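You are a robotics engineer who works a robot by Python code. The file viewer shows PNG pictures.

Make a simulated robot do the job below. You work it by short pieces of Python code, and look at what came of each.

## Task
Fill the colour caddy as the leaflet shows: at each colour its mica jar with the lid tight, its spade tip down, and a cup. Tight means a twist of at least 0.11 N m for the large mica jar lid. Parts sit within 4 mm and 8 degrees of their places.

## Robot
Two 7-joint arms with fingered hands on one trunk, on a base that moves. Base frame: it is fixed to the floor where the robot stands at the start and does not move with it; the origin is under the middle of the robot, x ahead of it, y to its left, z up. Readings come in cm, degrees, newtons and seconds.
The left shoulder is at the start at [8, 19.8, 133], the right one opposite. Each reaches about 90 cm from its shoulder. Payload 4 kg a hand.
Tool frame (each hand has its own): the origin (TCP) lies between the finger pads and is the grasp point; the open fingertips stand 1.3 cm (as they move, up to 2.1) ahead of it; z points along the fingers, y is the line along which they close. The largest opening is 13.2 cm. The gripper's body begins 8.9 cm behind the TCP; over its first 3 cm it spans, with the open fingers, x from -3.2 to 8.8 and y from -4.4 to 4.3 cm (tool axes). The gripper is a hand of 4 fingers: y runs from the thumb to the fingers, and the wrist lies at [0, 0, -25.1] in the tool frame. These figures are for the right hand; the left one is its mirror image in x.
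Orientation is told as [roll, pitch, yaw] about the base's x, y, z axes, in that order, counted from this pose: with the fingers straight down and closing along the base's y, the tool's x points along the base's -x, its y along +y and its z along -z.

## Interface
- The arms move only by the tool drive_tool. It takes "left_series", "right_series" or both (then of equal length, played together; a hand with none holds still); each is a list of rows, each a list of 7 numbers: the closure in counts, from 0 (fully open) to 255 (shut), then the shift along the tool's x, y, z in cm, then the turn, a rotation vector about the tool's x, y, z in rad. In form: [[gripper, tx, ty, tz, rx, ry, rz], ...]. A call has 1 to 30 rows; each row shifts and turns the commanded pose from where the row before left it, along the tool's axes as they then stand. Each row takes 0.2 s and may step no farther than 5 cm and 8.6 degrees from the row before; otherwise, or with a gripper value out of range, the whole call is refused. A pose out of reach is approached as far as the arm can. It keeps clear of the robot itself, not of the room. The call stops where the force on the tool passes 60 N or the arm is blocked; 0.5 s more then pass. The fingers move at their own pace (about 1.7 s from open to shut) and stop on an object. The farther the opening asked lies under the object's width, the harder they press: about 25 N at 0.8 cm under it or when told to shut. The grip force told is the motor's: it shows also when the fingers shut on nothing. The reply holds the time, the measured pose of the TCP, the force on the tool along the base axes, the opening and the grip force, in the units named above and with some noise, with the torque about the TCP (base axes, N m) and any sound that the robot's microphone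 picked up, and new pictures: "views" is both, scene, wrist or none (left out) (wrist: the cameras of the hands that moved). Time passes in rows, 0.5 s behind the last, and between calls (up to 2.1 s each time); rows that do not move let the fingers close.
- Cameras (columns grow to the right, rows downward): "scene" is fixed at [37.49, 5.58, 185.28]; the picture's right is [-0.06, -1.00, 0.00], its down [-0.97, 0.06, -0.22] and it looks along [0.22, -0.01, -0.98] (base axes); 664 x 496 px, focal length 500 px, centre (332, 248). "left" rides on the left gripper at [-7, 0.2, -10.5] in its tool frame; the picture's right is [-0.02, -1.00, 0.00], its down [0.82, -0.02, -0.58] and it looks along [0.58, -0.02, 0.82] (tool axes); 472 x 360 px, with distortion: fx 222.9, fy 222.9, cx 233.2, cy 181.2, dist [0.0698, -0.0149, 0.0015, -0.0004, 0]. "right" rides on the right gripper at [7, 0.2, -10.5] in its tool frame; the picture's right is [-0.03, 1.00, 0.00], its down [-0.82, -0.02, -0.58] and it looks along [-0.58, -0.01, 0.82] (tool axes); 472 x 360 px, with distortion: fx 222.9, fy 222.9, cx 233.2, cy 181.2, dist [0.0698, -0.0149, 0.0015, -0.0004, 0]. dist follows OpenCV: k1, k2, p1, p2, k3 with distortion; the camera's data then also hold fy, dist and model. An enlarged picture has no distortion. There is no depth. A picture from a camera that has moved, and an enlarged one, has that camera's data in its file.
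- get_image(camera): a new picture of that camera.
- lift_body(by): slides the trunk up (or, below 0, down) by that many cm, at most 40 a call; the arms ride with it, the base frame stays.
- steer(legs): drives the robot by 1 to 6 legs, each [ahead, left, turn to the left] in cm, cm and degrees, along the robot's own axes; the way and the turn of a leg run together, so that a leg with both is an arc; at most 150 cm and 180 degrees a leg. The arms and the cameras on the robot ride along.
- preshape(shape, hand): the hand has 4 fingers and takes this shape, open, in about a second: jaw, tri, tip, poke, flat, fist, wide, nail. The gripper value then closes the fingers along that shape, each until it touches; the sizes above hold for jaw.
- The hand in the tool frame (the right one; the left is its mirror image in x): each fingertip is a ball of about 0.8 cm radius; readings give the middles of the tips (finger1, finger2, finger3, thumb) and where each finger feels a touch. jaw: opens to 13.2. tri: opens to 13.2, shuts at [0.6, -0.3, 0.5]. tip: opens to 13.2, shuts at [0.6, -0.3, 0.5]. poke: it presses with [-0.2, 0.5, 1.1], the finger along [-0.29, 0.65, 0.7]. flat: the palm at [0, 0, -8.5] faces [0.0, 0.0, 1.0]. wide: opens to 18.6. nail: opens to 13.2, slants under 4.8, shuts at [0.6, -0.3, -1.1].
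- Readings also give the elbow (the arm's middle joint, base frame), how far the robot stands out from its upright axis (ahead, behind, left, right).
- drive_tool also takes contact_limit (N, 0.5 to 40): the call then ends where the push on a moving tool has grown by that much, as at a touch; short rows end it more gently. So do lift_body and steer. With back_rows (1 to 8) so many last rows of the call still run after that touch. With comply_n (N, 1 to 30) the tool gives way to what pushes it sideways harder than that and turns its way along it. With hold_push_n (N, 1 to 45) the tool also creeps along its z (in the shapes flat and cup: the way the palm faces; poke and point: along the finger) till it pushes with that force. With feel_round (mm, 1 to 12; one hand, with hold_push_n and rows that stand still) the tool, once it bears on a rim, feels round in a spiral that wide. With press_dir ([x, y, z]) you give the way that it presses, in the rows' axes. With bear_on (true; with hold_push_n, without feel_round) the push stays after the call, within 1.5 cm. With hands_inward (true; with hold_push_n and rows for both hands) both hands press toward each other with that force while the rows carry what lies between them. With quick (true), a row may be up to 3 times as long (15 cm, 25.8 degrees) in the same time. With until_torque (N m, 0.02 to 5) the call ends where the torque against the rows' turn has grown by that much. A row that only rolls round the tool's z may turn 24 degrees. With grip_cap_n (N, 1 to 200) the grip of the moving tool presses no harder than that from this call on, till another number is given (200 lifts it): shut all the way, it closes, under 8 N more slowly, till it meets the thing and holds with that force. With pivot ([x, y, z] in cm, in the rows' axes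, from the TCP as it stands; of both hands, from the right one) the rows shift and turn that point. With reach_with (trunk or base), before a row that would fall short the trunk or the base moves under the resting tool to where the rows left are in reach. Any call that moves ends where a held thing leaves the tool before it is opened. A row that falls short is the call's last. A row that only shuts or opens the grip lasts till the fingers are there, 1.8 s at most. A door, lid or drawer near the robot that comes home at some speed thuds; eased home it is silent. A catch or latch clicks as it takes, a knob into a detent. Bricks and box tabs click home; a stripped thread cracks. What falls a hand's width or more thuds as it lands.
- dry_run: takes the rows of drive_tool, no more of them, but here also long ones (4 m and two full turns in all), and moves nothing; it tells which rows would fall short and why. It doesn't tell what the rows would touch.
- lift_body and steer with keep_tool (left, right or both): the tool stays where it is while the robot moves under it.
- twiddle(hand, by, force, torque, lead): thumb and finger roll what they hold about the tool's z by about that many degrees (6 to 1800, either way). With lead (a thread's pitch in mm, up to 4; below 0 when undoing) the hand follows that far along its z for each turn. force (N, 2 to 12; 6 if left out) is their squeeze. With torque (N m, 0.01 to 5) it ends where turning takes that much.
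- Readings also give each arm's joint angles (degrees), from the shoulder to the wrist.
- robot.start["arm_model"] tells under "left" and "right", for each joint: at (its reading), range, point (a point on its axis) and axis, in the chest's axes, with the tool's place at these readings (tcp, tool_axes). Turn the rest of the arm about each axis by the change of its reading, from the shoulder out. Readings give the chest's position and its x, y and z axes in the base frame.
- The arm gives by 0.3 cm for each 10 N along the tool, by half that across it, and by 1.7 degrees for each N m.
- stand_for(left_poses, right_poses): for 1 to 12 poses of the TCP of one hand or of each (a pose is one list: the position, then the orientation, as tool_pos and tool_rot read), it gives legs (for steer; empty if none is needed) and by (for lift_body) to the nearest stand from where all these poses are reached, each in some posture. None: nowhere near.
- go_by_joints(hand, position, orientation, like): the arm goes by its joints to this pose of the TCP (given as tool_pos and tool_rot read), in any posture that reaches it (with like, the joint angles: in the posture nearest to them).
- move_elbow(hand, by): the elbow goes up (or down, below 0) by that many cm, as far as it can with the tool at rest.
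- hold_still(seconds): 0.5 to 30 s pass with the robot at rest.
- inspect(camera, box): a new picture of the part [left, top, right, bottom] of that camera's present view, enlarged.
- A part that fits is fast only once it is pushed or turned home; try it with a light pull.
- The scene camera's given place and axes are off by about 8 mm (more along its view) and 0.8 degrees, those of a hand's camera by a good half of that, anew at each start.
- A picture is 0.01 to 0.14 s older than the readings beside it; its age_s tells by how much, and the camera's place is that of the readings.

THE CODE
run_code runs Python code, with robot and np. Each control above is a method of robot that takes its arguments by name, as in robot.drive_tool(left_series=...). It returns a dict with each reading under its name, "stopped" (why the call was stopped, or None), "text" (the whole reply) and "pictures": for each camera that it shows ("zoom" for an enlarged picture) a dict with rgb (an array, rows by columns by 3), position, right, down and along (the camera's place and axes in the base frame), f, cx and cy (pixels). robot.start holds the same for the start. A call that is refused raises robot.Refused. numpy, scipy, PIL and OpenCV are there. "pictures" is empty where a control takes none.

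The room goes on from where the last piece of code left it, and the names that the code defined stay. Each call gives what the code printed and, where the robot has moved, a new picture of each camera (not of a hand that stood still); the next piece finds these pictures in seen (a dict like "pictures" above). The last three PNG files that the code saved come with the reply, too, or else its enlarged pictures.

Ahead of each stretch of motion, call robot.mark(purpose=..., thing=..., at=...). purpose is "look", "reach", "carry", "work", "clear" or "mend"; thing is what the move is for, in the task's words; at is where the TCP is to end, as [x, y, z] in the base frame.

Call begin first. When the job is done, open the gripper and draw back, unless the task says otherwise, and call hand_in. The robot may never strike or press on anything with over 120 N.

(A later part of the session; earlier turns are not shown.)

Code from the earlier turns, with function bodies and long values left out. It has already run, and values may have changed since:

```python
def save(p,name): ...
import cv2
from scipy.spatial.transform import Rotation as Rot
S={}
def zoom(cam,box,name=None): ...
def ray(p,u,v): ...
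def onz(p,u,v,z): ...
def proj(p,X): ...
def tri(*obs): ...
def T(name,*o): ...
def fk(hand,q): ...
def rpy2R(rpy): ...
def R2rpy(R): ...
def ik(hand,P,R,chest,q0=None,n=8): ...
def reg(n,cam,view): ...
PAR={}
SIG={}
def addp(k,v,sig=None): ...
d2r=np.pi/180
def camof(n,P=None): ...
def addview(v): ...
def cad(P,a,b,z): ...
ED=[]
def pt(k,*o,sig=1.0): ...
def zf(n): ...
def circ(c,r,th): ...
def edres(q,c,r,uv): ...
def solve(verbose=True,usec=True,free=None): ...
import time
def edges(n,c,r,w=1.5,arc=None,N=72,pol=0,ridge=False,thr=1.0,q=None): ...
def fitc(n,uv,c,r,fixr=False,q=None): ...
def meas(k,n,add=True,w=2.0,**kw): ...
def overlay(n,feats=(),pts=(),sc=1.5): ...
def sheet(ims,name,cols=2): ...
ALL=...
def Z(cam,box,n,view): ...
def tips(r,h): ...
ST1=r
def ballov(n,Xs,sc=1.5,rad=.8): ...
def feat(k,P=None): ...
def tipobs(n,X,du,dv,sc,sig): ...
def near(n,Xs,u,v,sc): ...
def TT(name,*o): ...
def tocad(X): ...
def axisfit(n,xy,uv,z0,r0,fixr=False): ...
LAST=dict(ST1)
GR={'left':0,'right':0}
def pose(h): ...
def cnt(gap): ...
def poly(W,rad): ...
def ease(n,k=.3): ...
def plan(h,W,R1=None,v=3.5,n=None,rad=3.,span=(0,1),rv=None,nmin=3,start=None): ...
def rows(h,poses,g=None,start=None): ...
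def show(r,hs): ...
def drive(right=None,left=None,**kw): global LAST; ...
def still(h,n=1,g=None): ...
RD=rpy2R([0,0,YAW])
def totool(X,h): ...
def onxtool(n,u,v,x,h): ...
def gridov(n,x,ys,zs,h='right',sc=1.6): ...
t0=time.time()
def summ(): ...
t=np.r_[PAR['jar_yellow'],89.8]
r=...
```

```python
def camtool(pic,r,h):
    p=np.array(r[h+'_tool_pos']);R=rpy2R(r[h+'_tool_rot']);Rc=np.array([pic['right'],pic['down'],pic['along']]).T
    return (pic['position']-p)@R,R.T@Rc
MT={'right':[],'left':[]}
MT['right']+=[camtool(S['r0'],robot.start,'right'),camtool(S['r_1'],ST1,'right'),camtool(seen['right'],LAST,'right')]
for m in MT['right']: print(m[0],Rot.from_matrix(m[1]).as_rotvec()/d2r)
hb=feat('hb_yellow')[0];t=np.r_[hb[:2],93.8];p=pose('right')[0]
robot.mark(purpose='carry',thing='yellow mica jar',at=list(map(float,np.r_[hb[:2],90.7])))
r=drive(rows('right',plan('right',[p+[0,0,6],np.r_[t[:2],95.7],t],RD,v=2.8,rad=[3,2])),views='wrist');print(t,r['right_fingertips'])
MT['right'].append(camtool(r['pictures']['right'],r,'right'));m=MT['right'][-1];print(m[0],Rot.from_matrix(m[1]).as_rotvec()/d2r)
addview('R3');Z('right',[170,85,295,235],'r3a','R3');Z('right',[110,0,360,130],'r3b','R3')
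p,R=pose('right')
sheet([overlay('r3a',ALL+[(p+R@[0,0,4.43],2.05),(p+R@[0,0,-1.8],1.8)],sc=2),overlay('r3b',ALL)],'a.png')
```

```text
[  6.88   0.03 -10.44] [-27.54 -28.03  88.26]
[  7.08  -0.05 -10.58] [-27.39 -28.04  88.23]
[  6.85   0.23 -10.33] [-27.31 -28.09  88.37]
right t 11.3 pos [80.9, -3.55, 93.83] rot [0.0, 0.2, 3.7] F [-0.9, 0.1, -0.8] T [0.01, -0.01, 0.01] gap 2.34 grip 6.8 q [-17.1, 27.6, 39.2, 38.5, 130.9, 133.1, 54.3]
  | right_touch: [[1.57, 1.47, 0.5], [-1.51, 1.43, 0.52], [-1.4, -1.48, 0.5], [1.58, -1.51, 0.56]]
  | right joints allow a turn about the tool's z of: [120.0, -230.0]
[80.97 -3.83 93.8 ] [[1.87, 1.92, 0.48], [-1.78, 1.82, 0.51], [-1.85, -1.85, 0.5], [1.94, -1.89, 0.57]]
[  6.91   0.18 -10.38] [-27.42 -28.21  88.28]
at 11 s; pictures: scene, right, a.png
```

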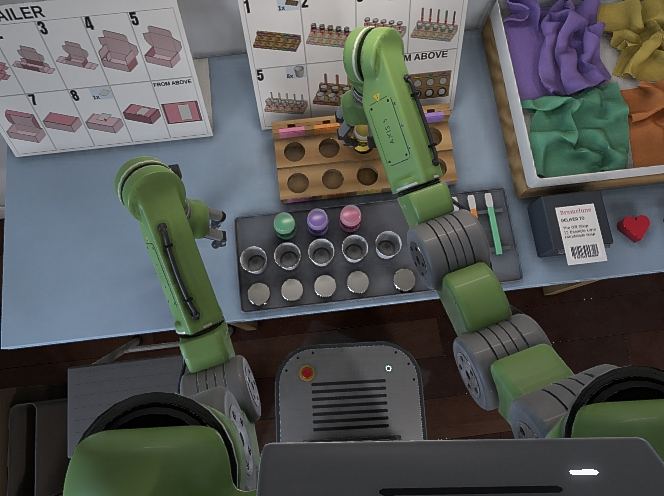

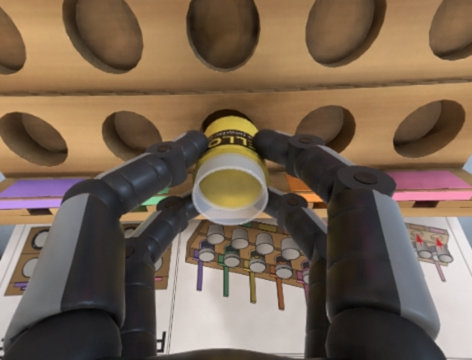

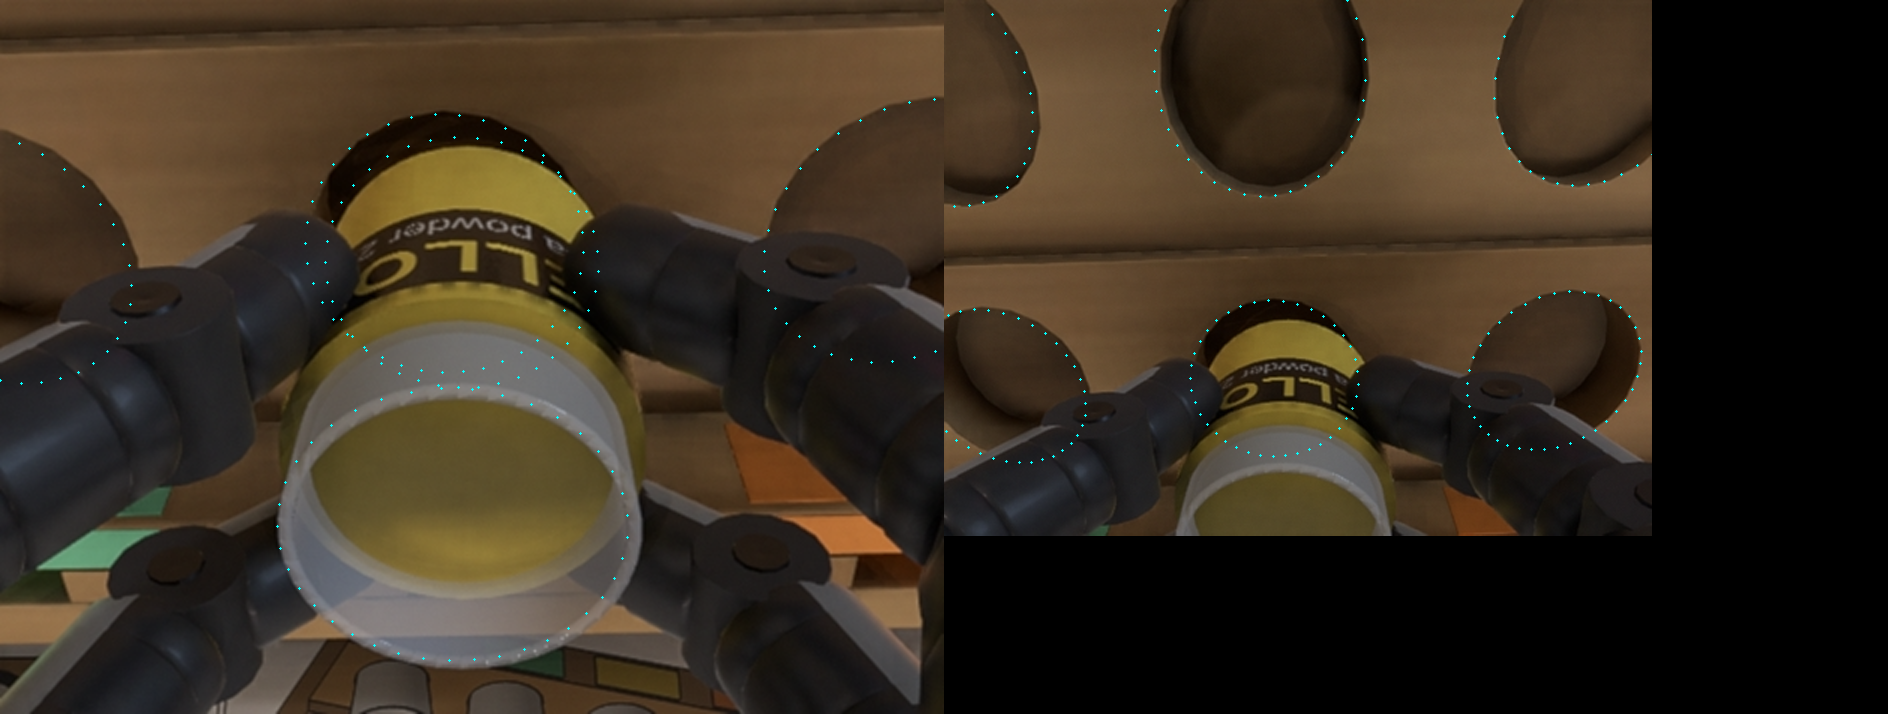

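```python
MT['left']+=[camtool(S['l0'],robot.start,'left'),camtool(S['l_1'],ST1,'left')]
def mount(h):
    nom=np.array([7,.2,-10.5]) if h=='right' else np.array([-7,.2,-10.5])
    P_=np.array([m[0] for m in MT[h]]);n=len(P_)
    return (P_.sum(0)+10*nom)/(n+10),Rot.from_matrix([m[1] for m in MT[h]]).mean().as_matrix()
CP={}
def campose(h,pic):
    m,Rm=mount(h);Rc=np.array([pic['right'],pic['down'],pic['along']]).T;U,_,Vt=np.linalg.svd(Rc);R=U@Vt@Rm.T
    return pic['position']-R@m,R
def upd(r):
    for h in('left','right'):
        pic=r['pictures'].get(h)
        if pic is None: pic=robot.get_image(camera=h)['pictures'][h]
        MT[h].append(camtool(pic,r,h));CP[h]=campose(h,pic)
def pose(h): return CP[h][0].copy(),CP[h][1].copy()
def drive(right=None,left=None,**kw):
    global LAST
    a={}
    if right is not None: a['right_series']=right;GR['right']=right[-1][0]
    if left is not None: a['left_series']=left;GR['left']=left[-1][0]
    r=robot.drive_tool(**a,**kw);LAST=r;upd(r);hs=[h for h,x in(('right',right),('left',left)) if x is not None];show(r,hs)
    for h in hs: print('  cam pose',h,CP[h][0],R2rpy(CP[h][1]))
    return r
MT['right'].pop();upd(LAST);print(pose('right')[0],R2rpy(pose('right')[1]),pose('left')[0],R2rpy(pose('left')[1]),mount('right')[0],mount('left')[0])
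Z('right',[0,0,236,180],'r3c','R3');Z('right',[236,0,472,180],'r3d','R3')
meas('hb_yellow','r3a',pol=1,arc=(140,225));meas('hb_purple','r3c',pol=1);meas('hb_pink','r3d',pol=1);meas('hf_yellow','r3b',pol=1);meas('hf_green','r3c',pol=1);meas('hf_orange','r3d',pol=1)
def measc(n,c,r,w=2,fixr=False,**kw):
    uv=edges(n,c,r,w=w,**kw);c2,r2,e=fitc(n,uv,c,r,fixr=fixr)
    uv=edges(n,c2,r2,w=.9,**kw);c2,r2,e=fitc(n,uv,c2,r2,fixr=fixr);print('  measc',n,c2,'r %.2f'%r2,'n',(abs(e)<.3).sum(),len(e));return c2,r2
p,R=pose('right')
c,_=measc('r3a',p+R@[0,0,-1.8],1.8,ridge=True);print('rim in tool',(c-p)@R)
c,_=measc('r3a',p+R@[0,0,4.3],2.02,pol=-1,arc=(140,225),fixr=True,w=3);print('base in tool',(c-p)@R)
```

```text
[80.98 -3.55 93.74] [-0.06  0.12  3.67] [61.14 28.83 94.6 ] [0.02 0.12 3.64] [  6.98   0.17 -10.48] [ -6.98   0.2  -10.49]
hb_yellow r3a d [-0.03  0.07] r 2.18 n 17 17 rms 0.13
hb_purple r3c d [-0.1   0.27] r 2.15 n 70 72 rms 0.11
hb_pink r3d d [-0.03 -0.13] r 2.15 n 71 72 rms 0.11
hf_yellow r3b d [0.02 0.09] r 2.20 n 43 50 rms 0.13
hf_green r3c d [-0.1   0.13] r 2.30 n 21 30 rms 0.14
hf_orange r3d d [ 0.04 -0.01] r 2.20 n 46 48 rms 0.13
  measc r3a [80.98 -3.45 95.54] r 1.82 n 60 71
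rim in tool [ 0.    0.09 -1.8 ]
  measc r3a [80.96 -3.45 89.44] r 2.02 n 15 17
base in tool [0.01 0.1  4.3 ]
at 11 s; pictures: 072_zoom.png, 073_zoom.png
```

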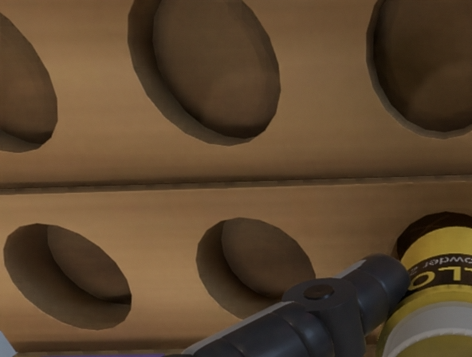

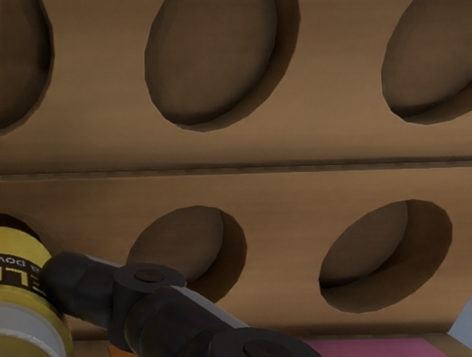

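```python
ED[:]=[e for e in ED if (e[0],e[1])!=('hf_green','r3c')]
SIG['v_R3']=np.array([.1*d2r]*3+[.08]*3)
addp('c_held1',np.r_[p+R@[0,0,-1.8],1.8],[.03,.03,.1,.02]);meas('c_held1','r3a',ridge=True)
SD=solve(verbose=False);summ();print(PAR['v_R3'][:3]/d2r,PAR['v_R3'][3:],(PAR['c_held1'][:3]-p)@R)
hb=feat('hb_yellow')[0];off=(PAR['c_held1'][:2]-p[:2]);print(hb,off)
t=np.r_[hb[:2],90.35]
r=drive(rows('right',plan('right',[np.r_[t[:2],93.45]],RD,n=2))+rows('right',plan('right',[t],RD,n=6,start=(np.r_[t[:2],93.45],RD)),start=(np.r_[t[:2],93.45],RD)),contact_limit=3,views='wrist')
print(t,r['right_fingertips'])
```

```text
c_held1 r3a d [-0.01  0.09] r 1.82 n 60 71 rms 0.13
cam_scene [ 0.33  0.04 -0.54] [ 0.35  0.58 -0.02]
cam_right [-0.   -0.35  0.04] [ 0.27 -0.15 -0.06]
cam_left [ 0.13 -0.13  0.03] [0.23 0.48 0.21]
caddy [80.98 -3.85] 3.7756589635979707 [ 7.2   6.59 88.49 87.68] [2.18 2.23] [91.46  1.8 ] [90.23  2.49] [86.28  2.2 ]
{'jar_zr': [91.46, 1.8], 'cup_zr': [90.23, 2.49], 'lid_zr': [86.28, 2.2], 'jar_pink': [65.09, -0.16], 'jar_orange': [66.47, 32.23], 'jar_yellow': [65.5, -6.75], 'jar_green': [64.21, 13.0], 'jar_purple': [64.65, 6.43], 'cup_0': [57.29, 19.15], 'cup_1': [57.73, 12.55], 'cup_2': [58.18, 5.99], 'cup_3': [58.62, -0.59], 'cup_4': [59.06, -7.18], 'lid_0': [51.14, 18.76], 'lid_1': [51.56, 12.18], 'lid_2': [51.97, 5.58], 'lid_3': [52.45, -1.01], 'lid_4': [52.43, -10.33]}
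[-0.    0.01 -0.05] [-0.06  0.05 -0.11] [-0.    0.01 -1.91]
[80.98 -3.85 88.49] [0.   0.01]
right t 13.8 pos [81.13, -4.0, 90.54] rot [-0.2, 0.1, 4.1] F [-0.6, 1.1, 0.4] T [-0.02, 0.0, -0.01] gap 2.34 grip 8.0 q [-16.6, 28.0, 34.0, 39.6, 134.9, 127.0, 57.2]
STOPPED: stopped in row 8 (right hand): the force on the tool changed by as much as was asked; the commanded pose now lies on the row's line, as far along as the tool got
  | right_touch: [[1.48, 1.5, 0.46], [-1.38, 1.51, 0.49], [-1.39, -1.45, 0.48], [1.5, -1.48, 0.51]]
  | right joints allow a turn about the tool's z of: [120.0, -240.0]
  | stopped in row 8 (right hand): the force on the tool changed by as much as was asked; the commanded pose now lies on the row's line, as far along as the tool got
  cam pose right [81.1  -4.   90.55] [-0.13  0.16  4.24]
[80.98 -3.85 90.35] [[1.78, 1.96, 0.49], [-1.78, 1.82, 0.51], [-1.85, -1.85, 0.5], [1.94, -1.89, 0.57]]
at 14 s; pictures: scene, right
```

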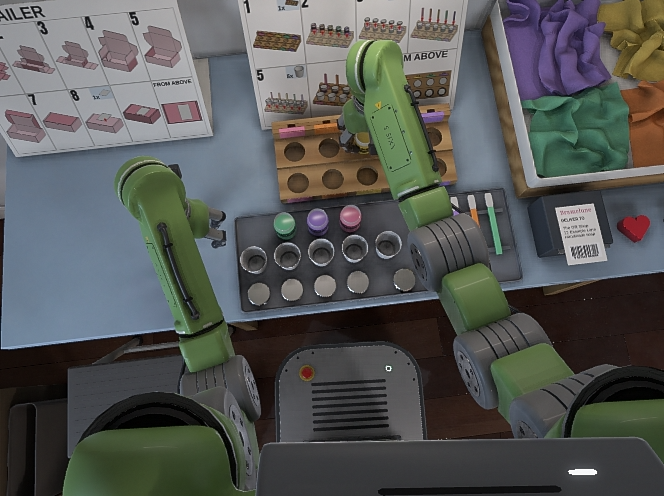

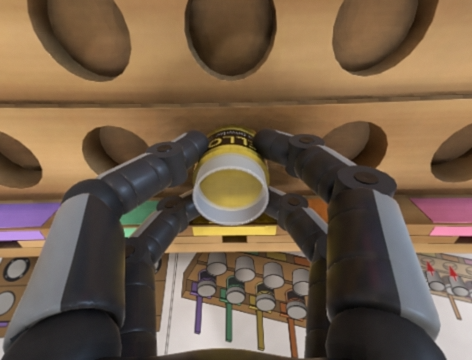

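```python
VN=[10]
def newview(h):
    VN[0]+=1;v='%s%d'%(h[0].upper(),VN[0]);return v
def look(h,box,view=None):
    view=view or newview(h);n='z%d'%len(S);Z(h,box,n,view if h!='scene' else 'S');return n
a=look('right',[0,0,236,180]);b=look('right',[236,0,472,180])
for k,n in [('hb_purple',a),('hf_green',a),('hb_pink',b),('hf_orange',b)]: meas(k,n,pol=1,add=False)
CMD={h:pose(h) for h in('left','right')}
def mpose(h): return CP[h][0].copy(),CP[h][1].copy()
def pose(h): return CMD[h][0].copy(),CMD[h][1].copy()
def drive(right=None,left=None,gain=.3,sync=False,**kw):
    global LAST
    a={};kw.setdefault('views','wrist')
    if right is not None: a['right_series']=right
    if left is not None: a['left_series']=left
    r=robot.drive_tool(**a,**kw);LAST=r;upd(r);hs=[h for h,x in(('right',right),('left',left)) if x is not None];show(r,hs)
    for h in hs:
        p,R=pose(h);tr=[(p,R)];ser=a[h+'_series'];GR[h]=ser[-1][0]
        for row in ser:
            p=p+R@row[1:4];R=R@Rot.from_rotvec(row[4:7]).as_matrix();tr.append((p,R))
        pm,Rm=mpose(h)
        if r['stopped']:
            best=None
            for (p0,Ra),(p1,Rb) in zip(tr[:-1],tr[1:]):
                rv=Rot.from_matrix(Rb@Ra.T).as_rotvec()
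                for f in np.linspace(0,1,41):
                    pp=p0+f*(p1-p0);RR=Rot.from_rotvec(rv*f).as_matrix()@Ra
                    e=np.linalg.norm(pp-pm)+5*Rot.from_matrix(RR.T@Rm).magnitude()
                    if best is None or e<best[0]: best=(e,pp,RR)
            _,p,R=best
        if 'hold_push_n' in kw: p=p+R[:,2]*((pm-p)@R[:,2])
        e=pm-p;er=Rot.from_matrix(Rm@R.T).as_rotvec()
        print('  meas',h,pm,R2rpy(Rm),'err',e,er/d2r)
        g=1 if sync else gain
        CMD[h]=(p+g*e,Rot.from_rotvec(g*er).as_matrix()@R)
    return r
def go(h,W,R1=None,g=None,pre=[],**kw):
    pk={k:kw.pop(k) for k in list(kw) if k in('v','n','rad','span','rv','nmin')}
    rr=pre+rows(h,plan(h,W,R1,**pk),g)
    return drive(**{h:rr},**kw)
def mark(pu,th,at): robot.mark(purpose=pu,thing=th,at=[float(x) for x in at])
YAW=PAR['caddy'][2]/d2r;RD=rpy2R([0,0,YAW])
p=pose('right')[0]
mark('clear','yellow mica jar',p+[0,0,5])
r=drive(still('right',1,cnt(3.7)),gain=0)
t=np.r_[PAR['jar_purple'],93.8]
mark('reach','purple mica jar',np.r_[t[:2],89.8])
r=go('right',[p+[0,0,6],np.r_[t[:2],96],t],RD,rad=[2.5,2],v=4);print(t)
n=look('right',[160,90,300,210]);meas('jar_purple',n,ridge=True,add=False)
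sheet([overlay(n,ALL)],'a.png',1)
```

```text
hb_purple z57 d [-0.03  0.09] r 2.18 n 20 21 rms 0.11
hf_green z57 d [-0.01  0.07] r 2.22 n 44 50 rms 0.13
hb_pink z58 d [-0.05 -0.03] r 2.18 n 24 24 rms 0.12
hf_orange z58 d [-0.01  0.  ] r 2.22 n 38 46 rms 0.15
right t 15.1 pos [80.97, -4.22, 90.55] rot [-0.2, 0.1, 4.1] F [-0.3, 0.5, -0.2] T [0.0, 0.0, -0.01] gap 3.76 grip 0.1 q [-16.5, 27.8, 34.0, 39.7, 134.9, 126.9, 57.1]
  | left_mean force: [-0.28, 0.33, -0.25]
  | right_mean force: [-0.01, 0.99, 0.57]
  | right joints allow a turn about the tool's z of: [120.0, -240.0]
  meas right [81.05 -4.19 90.42] [-0.1   0.14  4.15] err [-0.04 -0.19 -0.13] [ 0.03 -0.01 -0.09]
right t 17.2 pos [64.57, 6.44, 94.03] rot [0.0, -0.3, 3.7] F [-0.1, 0.3, -0.1] T [0.01, -0.02, 0.02] gap 3.78 grip 0.2 q [-35.9, -3.5, 61.9, 54.3, 120.0, 147.7, 62.1]
  | right joints allow a turn about the tool's z of: [120.0, -250.0]
  meas right [64.64  6.49 93.94] [-0.08 -0.16  3.68] err [-0.01  0.06  0.14] [-0.07 -0.16 -0.09]
[64.65  6.43 93.8 ]
jar_purple z59 d [0.01 0.04] r 1.80 n 60 69 rms 0.13
at 17 s; pictures: scene, right, a.png
```

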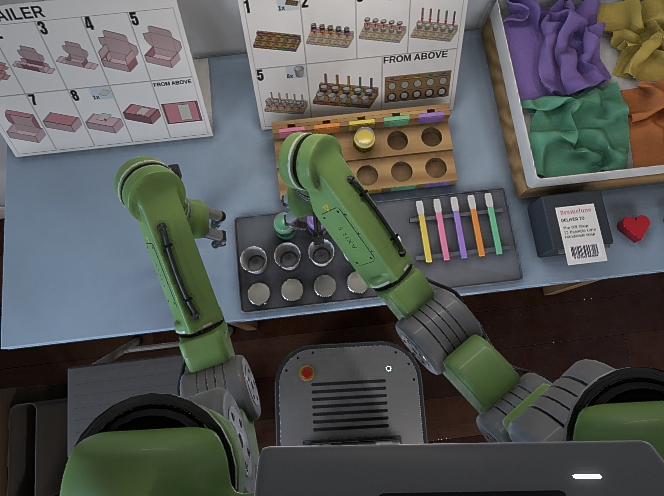

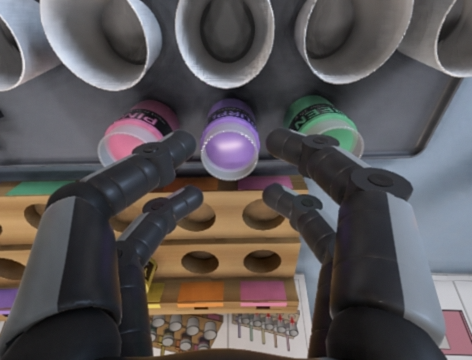

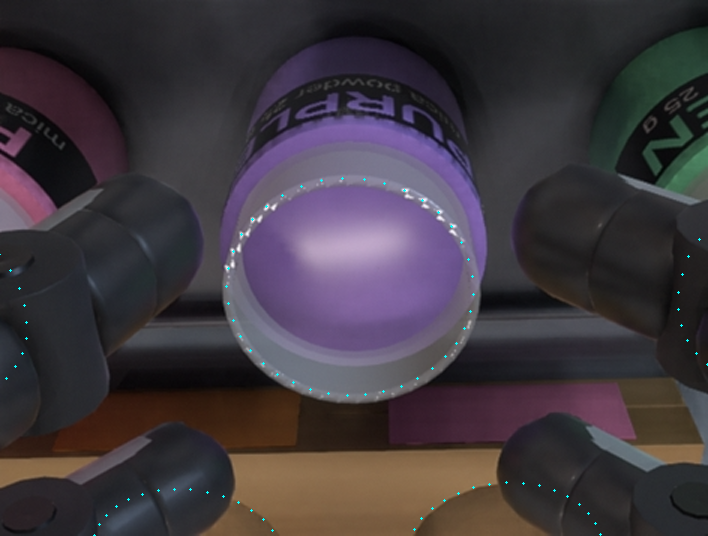

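```python
def grasp_jar(h,xy,z=89.8):
    t=np.r_[xy,z]
    r=go(h,[t],RD,cnt(3.7),n=5,contact_limit=4)
    assert not r['stopped']
    r=drive(**{h:still(h,1,255)},grip_cap_n=10,gain=0)
    return r
def carry_jar(h,c,zp=89.8):
    hb=feat('hb_'+c)[0];p=pose(h)[0];t=np.r_[hb[:2],zp+4.0]
    mark('carry',c+' mica jar',np.r_[hb[:2],zp+.8])
    r=go(h,[np.r_[p[:2],zp+9],np.r_[t[:2],zp+8.5],t],RD,v=3.2,rad=[2.5,3]);print(t)
    return r
r=grasp_jar('right',PAR['jar_purple'])
assert 2.1<r['right_finger_gap']<2.7
r=carry_jar('right','purple')
n=look('right',[170,85,295,235]);p,R=mpose('right')
meas('hb_purple',n,pol=1,arc=(140,225),add=False)
c,_=measc(n,p+R@[0,0,-1.75],1.8,ridge=True);print('rim in tool',(c-p)@R)
c,_=measc(n,p+R@[0,0,4.3],2.02,pol=-1,arc=(140,225),fixr=True,w=3);print('base in tool',(c-p)@R)
sheet([overlay(n,ALL,sc=1.5)],'a.png',1)
```

```text
right t 19.2 pos [64.58, 6.45, 89.75] rot [0.0, -0.2, 3.7] F [0.1, -0.6, 0.3] T [0.04, 0.0, -0.01] gap 3.78 grip 0.0 q [-35.7, -2.0, 52.7, 58.3, 126.2, 139.6, 68.2]
  | right joints allow a turn about the tool's z of: [120.0, -250.0]
  meas right [64.68  6.34 89.81] [-0.04 -0.19  3.66] err [ 0.03 -0.09  0.01] [-0.03 -0.2  -0.11]
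right t 20.3 pos [64.56, 6.44, 89.74] rot [0.0, -0.3, 3.7] F [0.0, -0.6, 0.1] T [-0.02, -0.01, -0.03] gap 2.48 grip 6.8 q [-35.7, -2.1, 52.7, 58.4, 126.2, 139.6, 68.2]
  | left_mean force: [0.18, -0.26, -0.28]
  | right_mean force: [0.16, -0.1, 0.04]
  | right_touch: [[1.47, 1.46, 0.5], [-1.54, 1.42, 0.49], [-1.44, -1.59, 0.55], [1.48, -1.46, 0.53]]
  | right joints allow a turn about the tool's z of: [120.0, -250.0]
  meas right [64.66  6.34 89.81] [-0.03 -0.22  3.68] err [ 0.   -0.06  0.01] [-0.01 -0.17 -0.06]
right t 25.0 pos [81.99, -18.47, 93.73] rot [0.1, -0.3, 3.7] F [-0.5, -0.1, -0.9] T [0.0, 0.03, -0.01] gap 2.41 grip 7.1 q [-1.5, 22.0, 44.6, 39.3, 130.7, 133.6, 38.3]
  | right_touch: [[1.54, 1.45, 0.48], [-1.42, 1.31, 0.48], [-1.38, -1.54, 0.32], [1.53, -1.51, 0.42]]
  | right joints allow a turn about the tool's z of: [140.0, -220.0]
  meas right [ 81.86 -18.31  93.73] [ 0.05 -0.17  3.67] err [-0.06 -0.1  -0.07] [ 0.07 -0.17 -0.11]
[ 81.92 -18.21  93.8 ]
hb_purple z60 d [-0.14  0.05] r 2.18 n 16 17 rms 0.12
  measc z60 [ 81.75 -18.27  95.48] r 1.80 n 56 71
rim in tool [ 0.11  0.05 -1.75]
  measc z60 [ 81.83 -18.28  89.43] r 2.02 n 17 17
base in tool [0.04 0.03 4.3 ]
at 25 s; pictures: scene, right, a.png
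```

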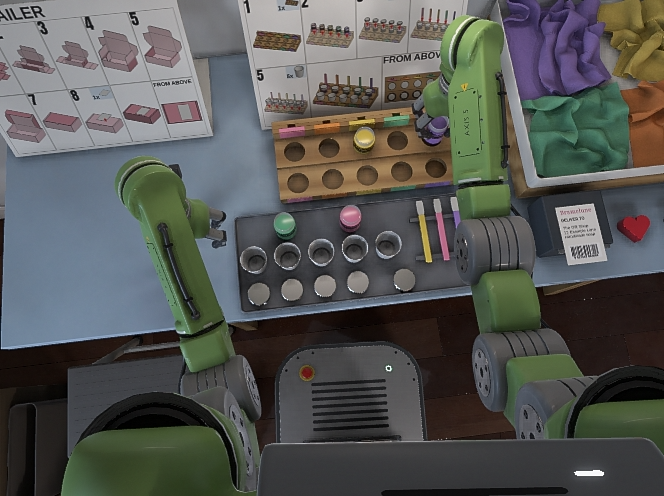

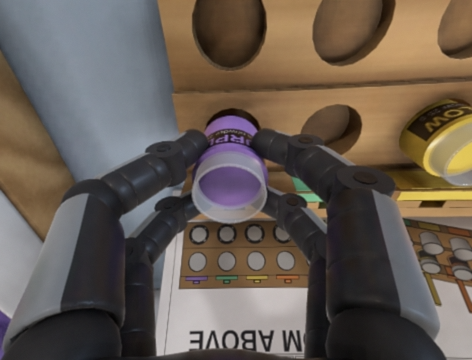

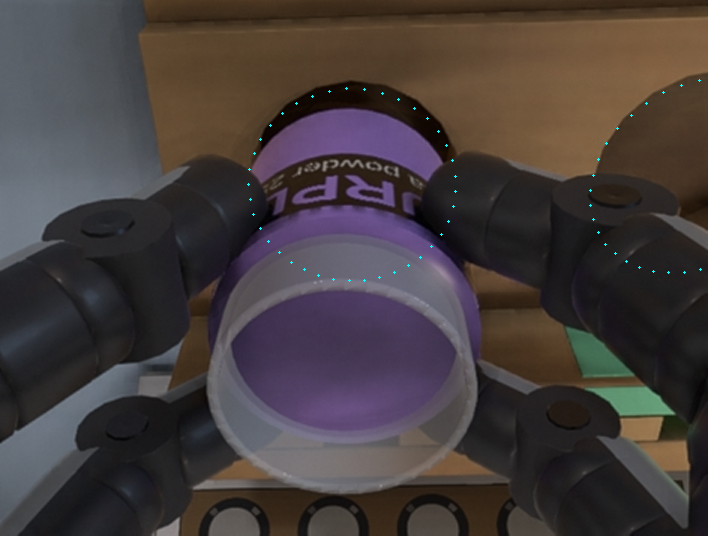

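```python
def insert_jar(h,c,d=(0,0),zf_=90.4):
    t=np.r_[feat('hb_'+c)[0][:2]+np.array(d),zf_];p=pose(h)[0]
    r=go(h,[np.r_[t[:2],p[2]-.4],t],RD,n=7,rad=.2,contact_limit=3)
    return r
r=insert_jar('right','purple',(-.05,.03))
a=look('right',[150,0,400,190])
for k in ['hf_purple','hf_green']: meas(k,a,pol=1,add=False)
n=look('left',[110,0,250,105]);meas('jar_orange',n,ridge=True,w=3,add=False)
sheet([overlay(a,ALL),overlay(n,ALL)],'a.png')
```

```text
right t 27.1 pos [81.84, -18.11, 90.65] rot [0.1, -0.2, 3.7] F [0.8, 0.0, 0.8] T [-0.01, 0.01, -0.01] gap 2.39 grip 8.2 q [-1.7, 22.4, 39.6, 40.6, 134.2, 128.2, 42.1]
STOPPED: stopped in row 7 (right hand): the force on the tool changed by as much as was asked; the commanded pose now lies on the row's line, as far along as the tool got
  | right_touch: [[1.58, 1.51, 0.52], [-1.53, 1.42, 0.49], [-1.42, -1.47, 0.34], [1.62, -1.51, 0.52]]
  | right joints allow a turn about the tool's z of: [130.0, -220.0]
  | stopped in row 7 (right hand): the force on the tool changed by as much as was asked; the commanded pose now lies on the row's line, as far along as the tool got
  meas right [ 81.9  -18.16  90.6 ] [ 0.03 -0.15  3.61] err [0.03 0.02 0.  ] [ 0.04 -0.15 -0.17]
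hf_purple z61 d [-0.08  0.03] r 2.20 n 42 48 rms 0.15
hf_green z61 d [-0.06 -0.06] r 2.21 n 29 33 rms 0.13
jar_orange z62 d [0.02 0.  ] r 1.80 n 47 54 rms 0.12
at 27 s; pictures: scene, right, a.png
```

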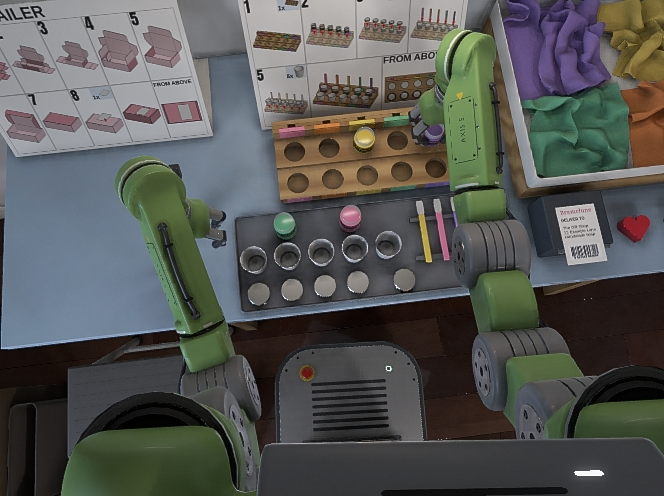

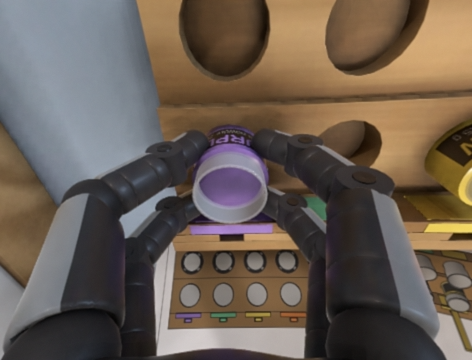

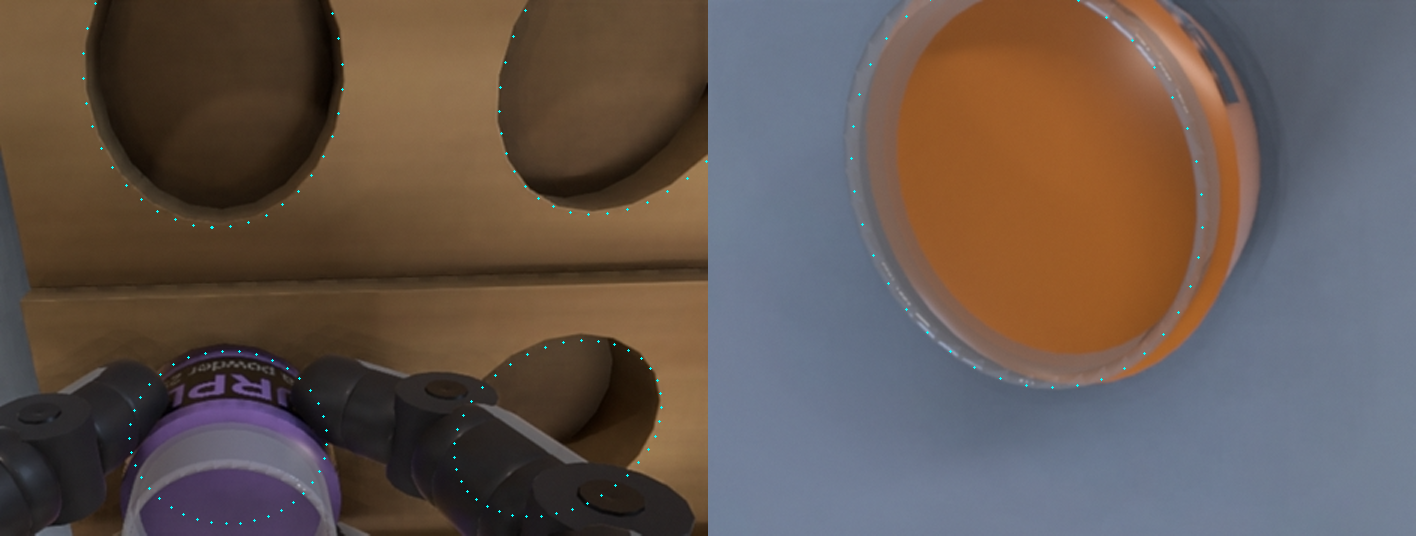

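```python
p=pose('right')[0]
mark('clear','purple mica jar',p+[0,0,5])
r=drive(still('right',1,cnt(3.7)),gain=0)
t=np.r_[PAR['jar_green'],93.8];tl_=np.r_[PAR['jar_orange'],93.6]
mark('reach','green mica jar (right hand), orange mica jar (left hand)',np.r_[t[:2],89.8])
A=plan('right',[p+[0,0,6.5],np.r_[t[:2],96],t],RD,rad=[2.5,2],v=4.2)
B=plan('left',[tl_+[0,0,1],tl_],RD,n=6,rad=1);B+=[B[-1]]*(len(A)-6)
r=drive(rows('right',A),rows('left',B,cnt(4.2)));print(t,tl_)
n=look('right',[160,90,300,210]);cg,_=meas('jar_green',n,ridge=True,add=False)
m=look('left',[160,90,300,210]);co,_=meas('jar_orange',m,ridge=True,add=False)
sheet([overlay(n,ALL),overlay(m,ALL)],'a.png')
```

```text
right t 28.4 pos [81.81, -18.12, 90.65] rot [0.1, -0.3, 3.7] F [-0.1, -0.3, -0.3] T [-0.05, -0.01, -0.01] gap 3.69 grip 0.0 q [-1.7, 22.3, 39.6, 40.7, 134.3, 128.2, 42.1]
  | left_mean force: [-0.09, -0.09, 0.17]
  | right_mean force: [0.01, -0.05, 0.33]
  | right joints allow a turn about the tool's z of: [130.0, -220.0]
  meas right [ 81.87 -18.16  90.6 ] [ 0.02 -0.22  3.62] err [-0.01  0.01  0.  ] [ 0.03 -0.17 -0.1 ]
right t 32.2 pos [64.18, 12.94, 94.16] rot [0.2, -0.1, 3.7] F [0.4, -0.6, -1.1] T [-0.01, 0.0, -0.03] gap 3.69 grip 0.1 q [-42.3, 12.8, 39.8, 63.0, 114.4, 154.5, 62.8]
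left t 32.2 pos [66.63, 32.3, 93.7] rot [0.0, 0.1, 3.7] F [0.6, 0.5, -0.4] T [0.02, -0.02, -0.01] gap 4.14 grip 0.0 q [17.9, -20.5, 78.2, 53.0, 56.6, -143.7, 132.5]
  | left joints allow a turn about the tool's z of: [320.0, -50.0]
  | right joints allow a turn about the tool's z of: [110.0, -260.0]
  meas right [64.24 12.95 94.06] [ 0.25 -0.2   3.73] err [ 0.03 -0.04  0.26] [ 0.26 -0.18 -0.04]
  meas left [66.48 32.18 93.66] [0.06 0.18 3.61] err [ 0.01 -0.05  0.06] [ 0.05  0.18 -0.16]
[64.21 13.   93.8 ] [66.47 32.23 93.6 ]
jar_green z63 d [ 0.07 -0.02] r 1.79 n 51 67 rms 0.12
jar_orange z64 d [0.11 0.01] r 1.80 n 54 63 rms 0.13
at 32 s; pictures: scene, right, left, a.png
```

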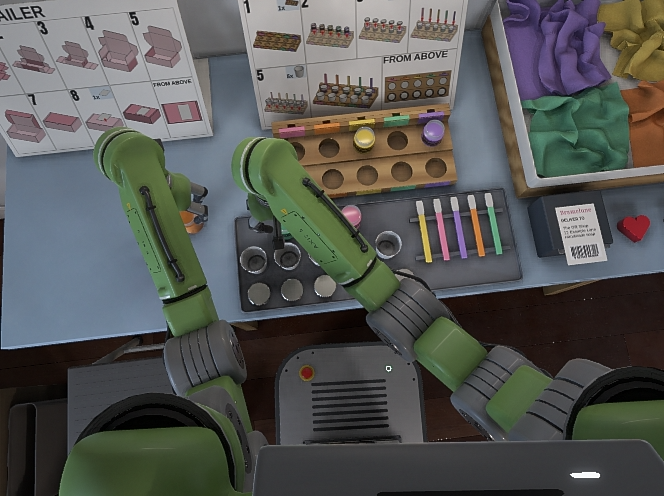

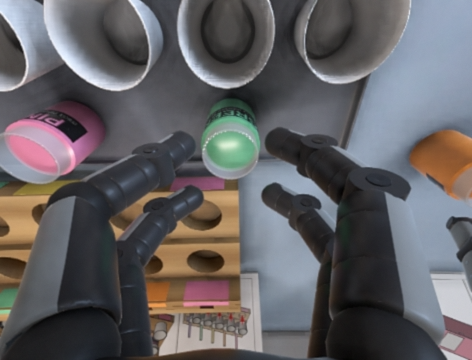

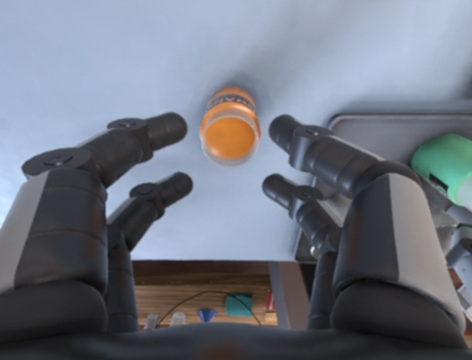

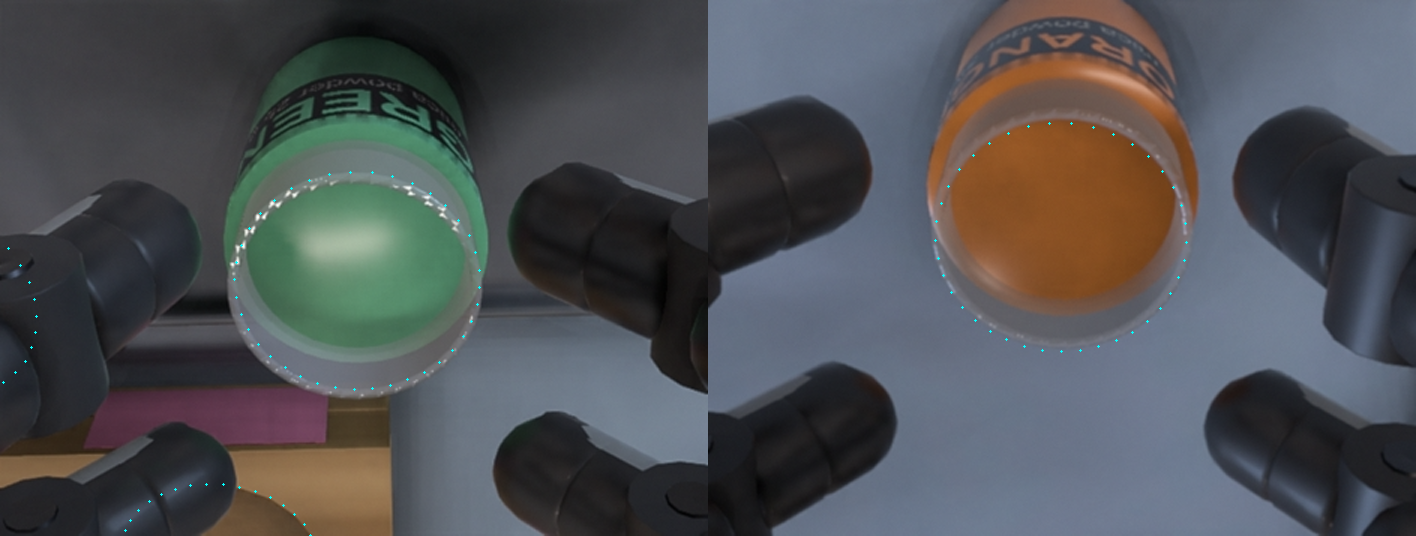

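```python
t=np.r_[PAR['jar_green']+[.03,0],89.8];tl_=np.r_[PAR['jar_orange']+[.08,0],89.5]
r=drive(rows('right',plan('right',[t],RD,n=5)),rows('left',plan('left',[tl_],RD,n=5)),contact_limit=4)
assert not r['stopped']
r=drive(still('right',1,255),still('left',1,255),grip_cap_n=10,gain=0)
assert 2.1<r['right_finger_gap']<2.7
r=carry_jar('right','green')
def check_jar(h,col,arc=(140,225)):
    n=look(h,[170,85,295,235]);p,R=mpose(h)
    hc,_=meas('hb_'+col,n,pol=1,arc=arc,add=False)
    c,_=measc(n,p+R@[0,0,-1.72],1.8,ridge=True);print('rim in tool',(c-p)@R)
    c,_=measc(n,p+R@[0,0,4.3],2.02,pol=-1,arc=arc,fixr=True,w=3);print('base in tool',(c-p)@R,'hole - base',(hc-c)[:2])
    sheet([overlay(n,ALL,sc=1.5)],'a.png',1);return (hc-c)[:2]
check_jar('right','green')
```

```text
right t 34.3 pos [64.17, 13.0, 89.88] rot [0.1, 0.0, 3.7] F [0.4, -0.3, 0.3] T [0.02, 0.03, -0.02] gap 3.69 grip 0.1 q [-42.3, 15.0, 29.5, 66.8, 122.8, 144.4, 71.2]
left t 34.3 pos [66.59, 32.25, 89.49] rot [0.0, 0.1, 3.7] F [0.5, 0.6, -0.4] T [0.0, -0.04, 0.0] gap 4.14 grip 0.1 q [18.0, -18.8, 70.2, 55.1, 50.5, -135.4, 126.4]
  | left joints allow a turn about the tool's z of: [320.0, -50.0]
  | right joints allow a turn about the tool's z of: [100.0, -260.0]
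  meas right [64.14 12.91 89.93] [ 0.12 -0.05  3.74] err [-0.11 -0.08  0.13] [ 0.13 -0.04 -0.04]
  meas left [66.67 32.4  89.54] [0.05 0.1  3.7 ] err [0.12 0.18 0.04] [ 0.04  0.11 -0.08]
right t 35.9 pos [64.17, 12.99, 89.9] rot [0.2, -0.1, 3.7] F [0.8, -0.6, 0.9] T [-0.01, 0.01, 0.01] gap 2.43 grip 7.0 q [-42.3, 15.0, 29.5, 66.8, 122.7, 144.4, 71.2]
left t 35.9 pos [66.56, 32.25, 89.46] rot [0.0, 0.1, 3.7] F [0.5, 0.5, -0.2] T [0.01, -0.02, -0.02] gap 2.22 grip 10.0 q [18.0, -18.9, 70.2, 55.2, 50.5, -135.4, 126.3]
  | left_mean force: [-0.02, -0.02, -0.08]
  | left_touch: [[-1.49, 1.39, 0.48], [1.45, 1.51, 0.56], [1.49, -1.59, 0.52], [-1.46, -1.32, 0.53]]
  | right_mean force: [-0.09, 0.18, 0.11]
  | right_touch: [[1.46, 1.5, 0.48], [-1.33, 1.45, 0.5], [-1.38, -1.44, 0.43], [1.43, -1.43, 0.52]]
  | left joints allow a turn about the tool's z of: [320.0, -50.0]
  | right joints allow a turn about the tool's z of: [100.0, -260.0]
  meas right [64.14 12.91 89.95] [ 0.15 -0.1   3.72] err [-0.07 -0.06  0.11] [ 0.12 -0.08 -0.04]
  meas left [66.64 32.39 89.52] [0.03 0.09 3.7 ] err [0.05 0.11 0.01] [ 0.01  0.06 -0.05]
right t 39.9 pos [81.4, -10.88, 93.78] rot [0.2, -0.1, 3.7] F [-0.5, 0.1, 0.3] T [-0.04, -0.01, 0.0] gap 2.35 grip 7.3 q [-9.3, 26.7, 31.3, 51.5, 125.7, 140.7, 41.1]
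  | left_touch: [[-1.46, 1.37, 0.48], [1.51, 1.57, 0.47], [1.53, -1.56, 0.49], [-1.48, -1.44, 0.44]]
  | right_touch: [[1.5, 1.5, 0.58], [-1.37, 1.44, 0.49], [-1.38, -1.44, 0.54], [1.58, -1.48, 0.53]]
  | right joints allow a turn about the tool's z of: [130.0, -230.0]
  meas right [ 81.37 -10.97  93.79] [ 0.14 -0.11  3.67] err [-0.08  0.07 -0.01] [ 0.15 -0.1  -0.11]
[ 81.45 -11.03  93.8 ]
hb_green z65 d [-0.07  0.  ] r 2.18 n 16 17 rms 0.13
  measc z65 [ 81.17 -10.9   95.51] r 1.77 n 56 71
rim in tool [ 0.19  0.08 -1.72]
  measc z65 [ 81.29 -10.92  89.49] r 2.02 n 17 17
base in tool [0.09 0.04 4.3 ] hole - base [ 0.09 -0.11]
at 40 s; pictures: scene, right, left, a.png
```

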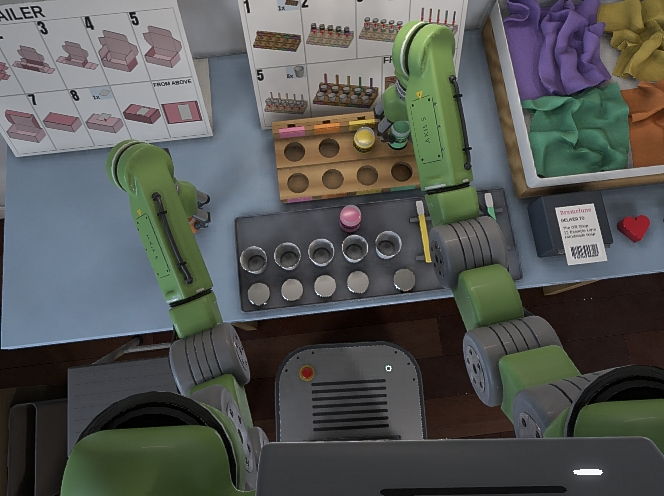

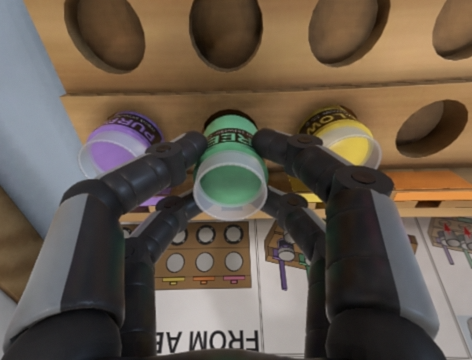

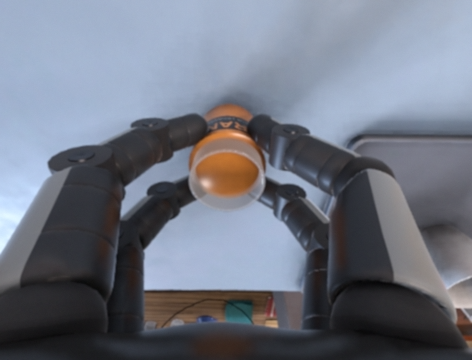

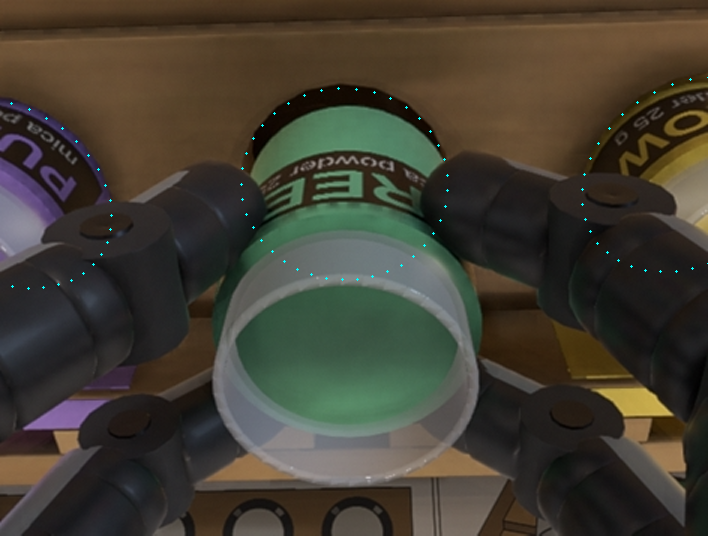

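```python
r=insert_jar('right','green',(0,-.03),90.5)
assert mpose('right')[0][2]<90.95
p=pose('right')[0]
mark('clear','green mica jar',p+[0,0,5])
r=drive(still('right',1,cnt(3.7)),gain=0)
t=np.r_[PAR['jar_pink'],93.8]
mark('reach','pink mica jar',np.r_[t[:2],89.8])
r=go('right',[p+[0,0,6],np.r_[t[:2],96],t],RD,rad=[2.2,2],v=4);print(t)
n=look('right',[160,90,300,210]);meas('jar_pink',n,ridge=True,add=False)
sheet([overlay(n,ALL)],'a.png',1)
```

```text
right t 42.1 pos [81.47, -11.17, 90.99] rot [0.2, 0.0, 3.7] F [0.6, -0.3, 0.6] T [0.01, 0.0, 0.01] gap 2.28 grip 8.5 q [-9.1, 27.6, 26.2, 52.3, 130.3, 134.3, 45.5]
STOPPED: stopped in row 7 (right hand): the force on the tool changed by as much as was asked; the commanded pose now lies on the row's line, as far along as the tool got
  | left_touch: [[-1.46, 1.39, 0.48], [1.49, 1.47, 0.49], [1.43, -1.49, 0.44], [-1.53, -1.37, 0.57]]
  | right_touch: [[1.47, 1.44, 0.52], [-1.36, 1.44, 0.47], [-1.44, -1.44, 0.51], [1.53, -1.54, 0.44]]
  | right joints allow a turn about the tool's z of: [130.0, -230.0]
  | stopped in row 7 (right hand): the force on the tool changed by as much as was asked; the commanded pose now lies on the row's line, as far along as the tool got
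  meas right [ 81.51 -11.19  90.87] [ 0.19 -0.08  3.63] err [ 0.06 -0.13  0.01] [ 0.19 -0.06 -0.14]
right t 43.6 pos [81.46, -11.26, 90.84] rot [0.2, -0.1, 3.7] F [0.0, -0.1, -0.4] T [-0.05, -0.01, -0.01] gap 3.68 grip 0.0 q [-9.1, 27.4, 26.2, 52.5, 130.3, 134.3, 45.5]
  | left_mean force: [0.04, -0.03, -0.19]
  | left_touch: [[-1.55, 1.49, 0.5], [1.49, 1.54, 0.46], [1.47, -1.5, 0.56], [-1.52, -1.49, 0.48]]
  | right_mean force: [-0.13, 0.07, 0.23]
  | right joints allow a turn about the tool's z of: [130.0, -230.0]
  meas right [ 81.44 -11.1   90.87] [ 0.2  -0.1   3.72] err [-0.03 -0.    0.  ] [ 0.14 -0.06 -0.01]
right t 46.0 pos [65.02, -0.18, 93.79] rot [0.2, -0.1, 3.7] F [-0.6, -0.4, -1.0] T [0.01, 0.0, 0.0] gap 3.68 grip 0.1 q [-28.0, -6.9, 54.7, 70.4, 106.7, 163.0, 40.8]
  | left_touch: [[-1.56, 1.37, 0.55], [1.51, 1.49, 0.49], [1.56, -1.52, 0.5], [-1.51, -1.39, 0.44]]
  | right joints allow a turn about the tool's z of: [130.0, -240.0]
  meas right [65.08 -0.21 93.78] [ 0.12 -0.15  3.74] err [-0.01 -0.05 -0.02] [ 0.13 -0.15 -0.03]
[65.09 -0.16 93.8 ]
jar_pink z66 d [0.02 0.01] r 1.80 n 57 69 rms 0.13
at 46 s; pictures: scene, right, a.png
```

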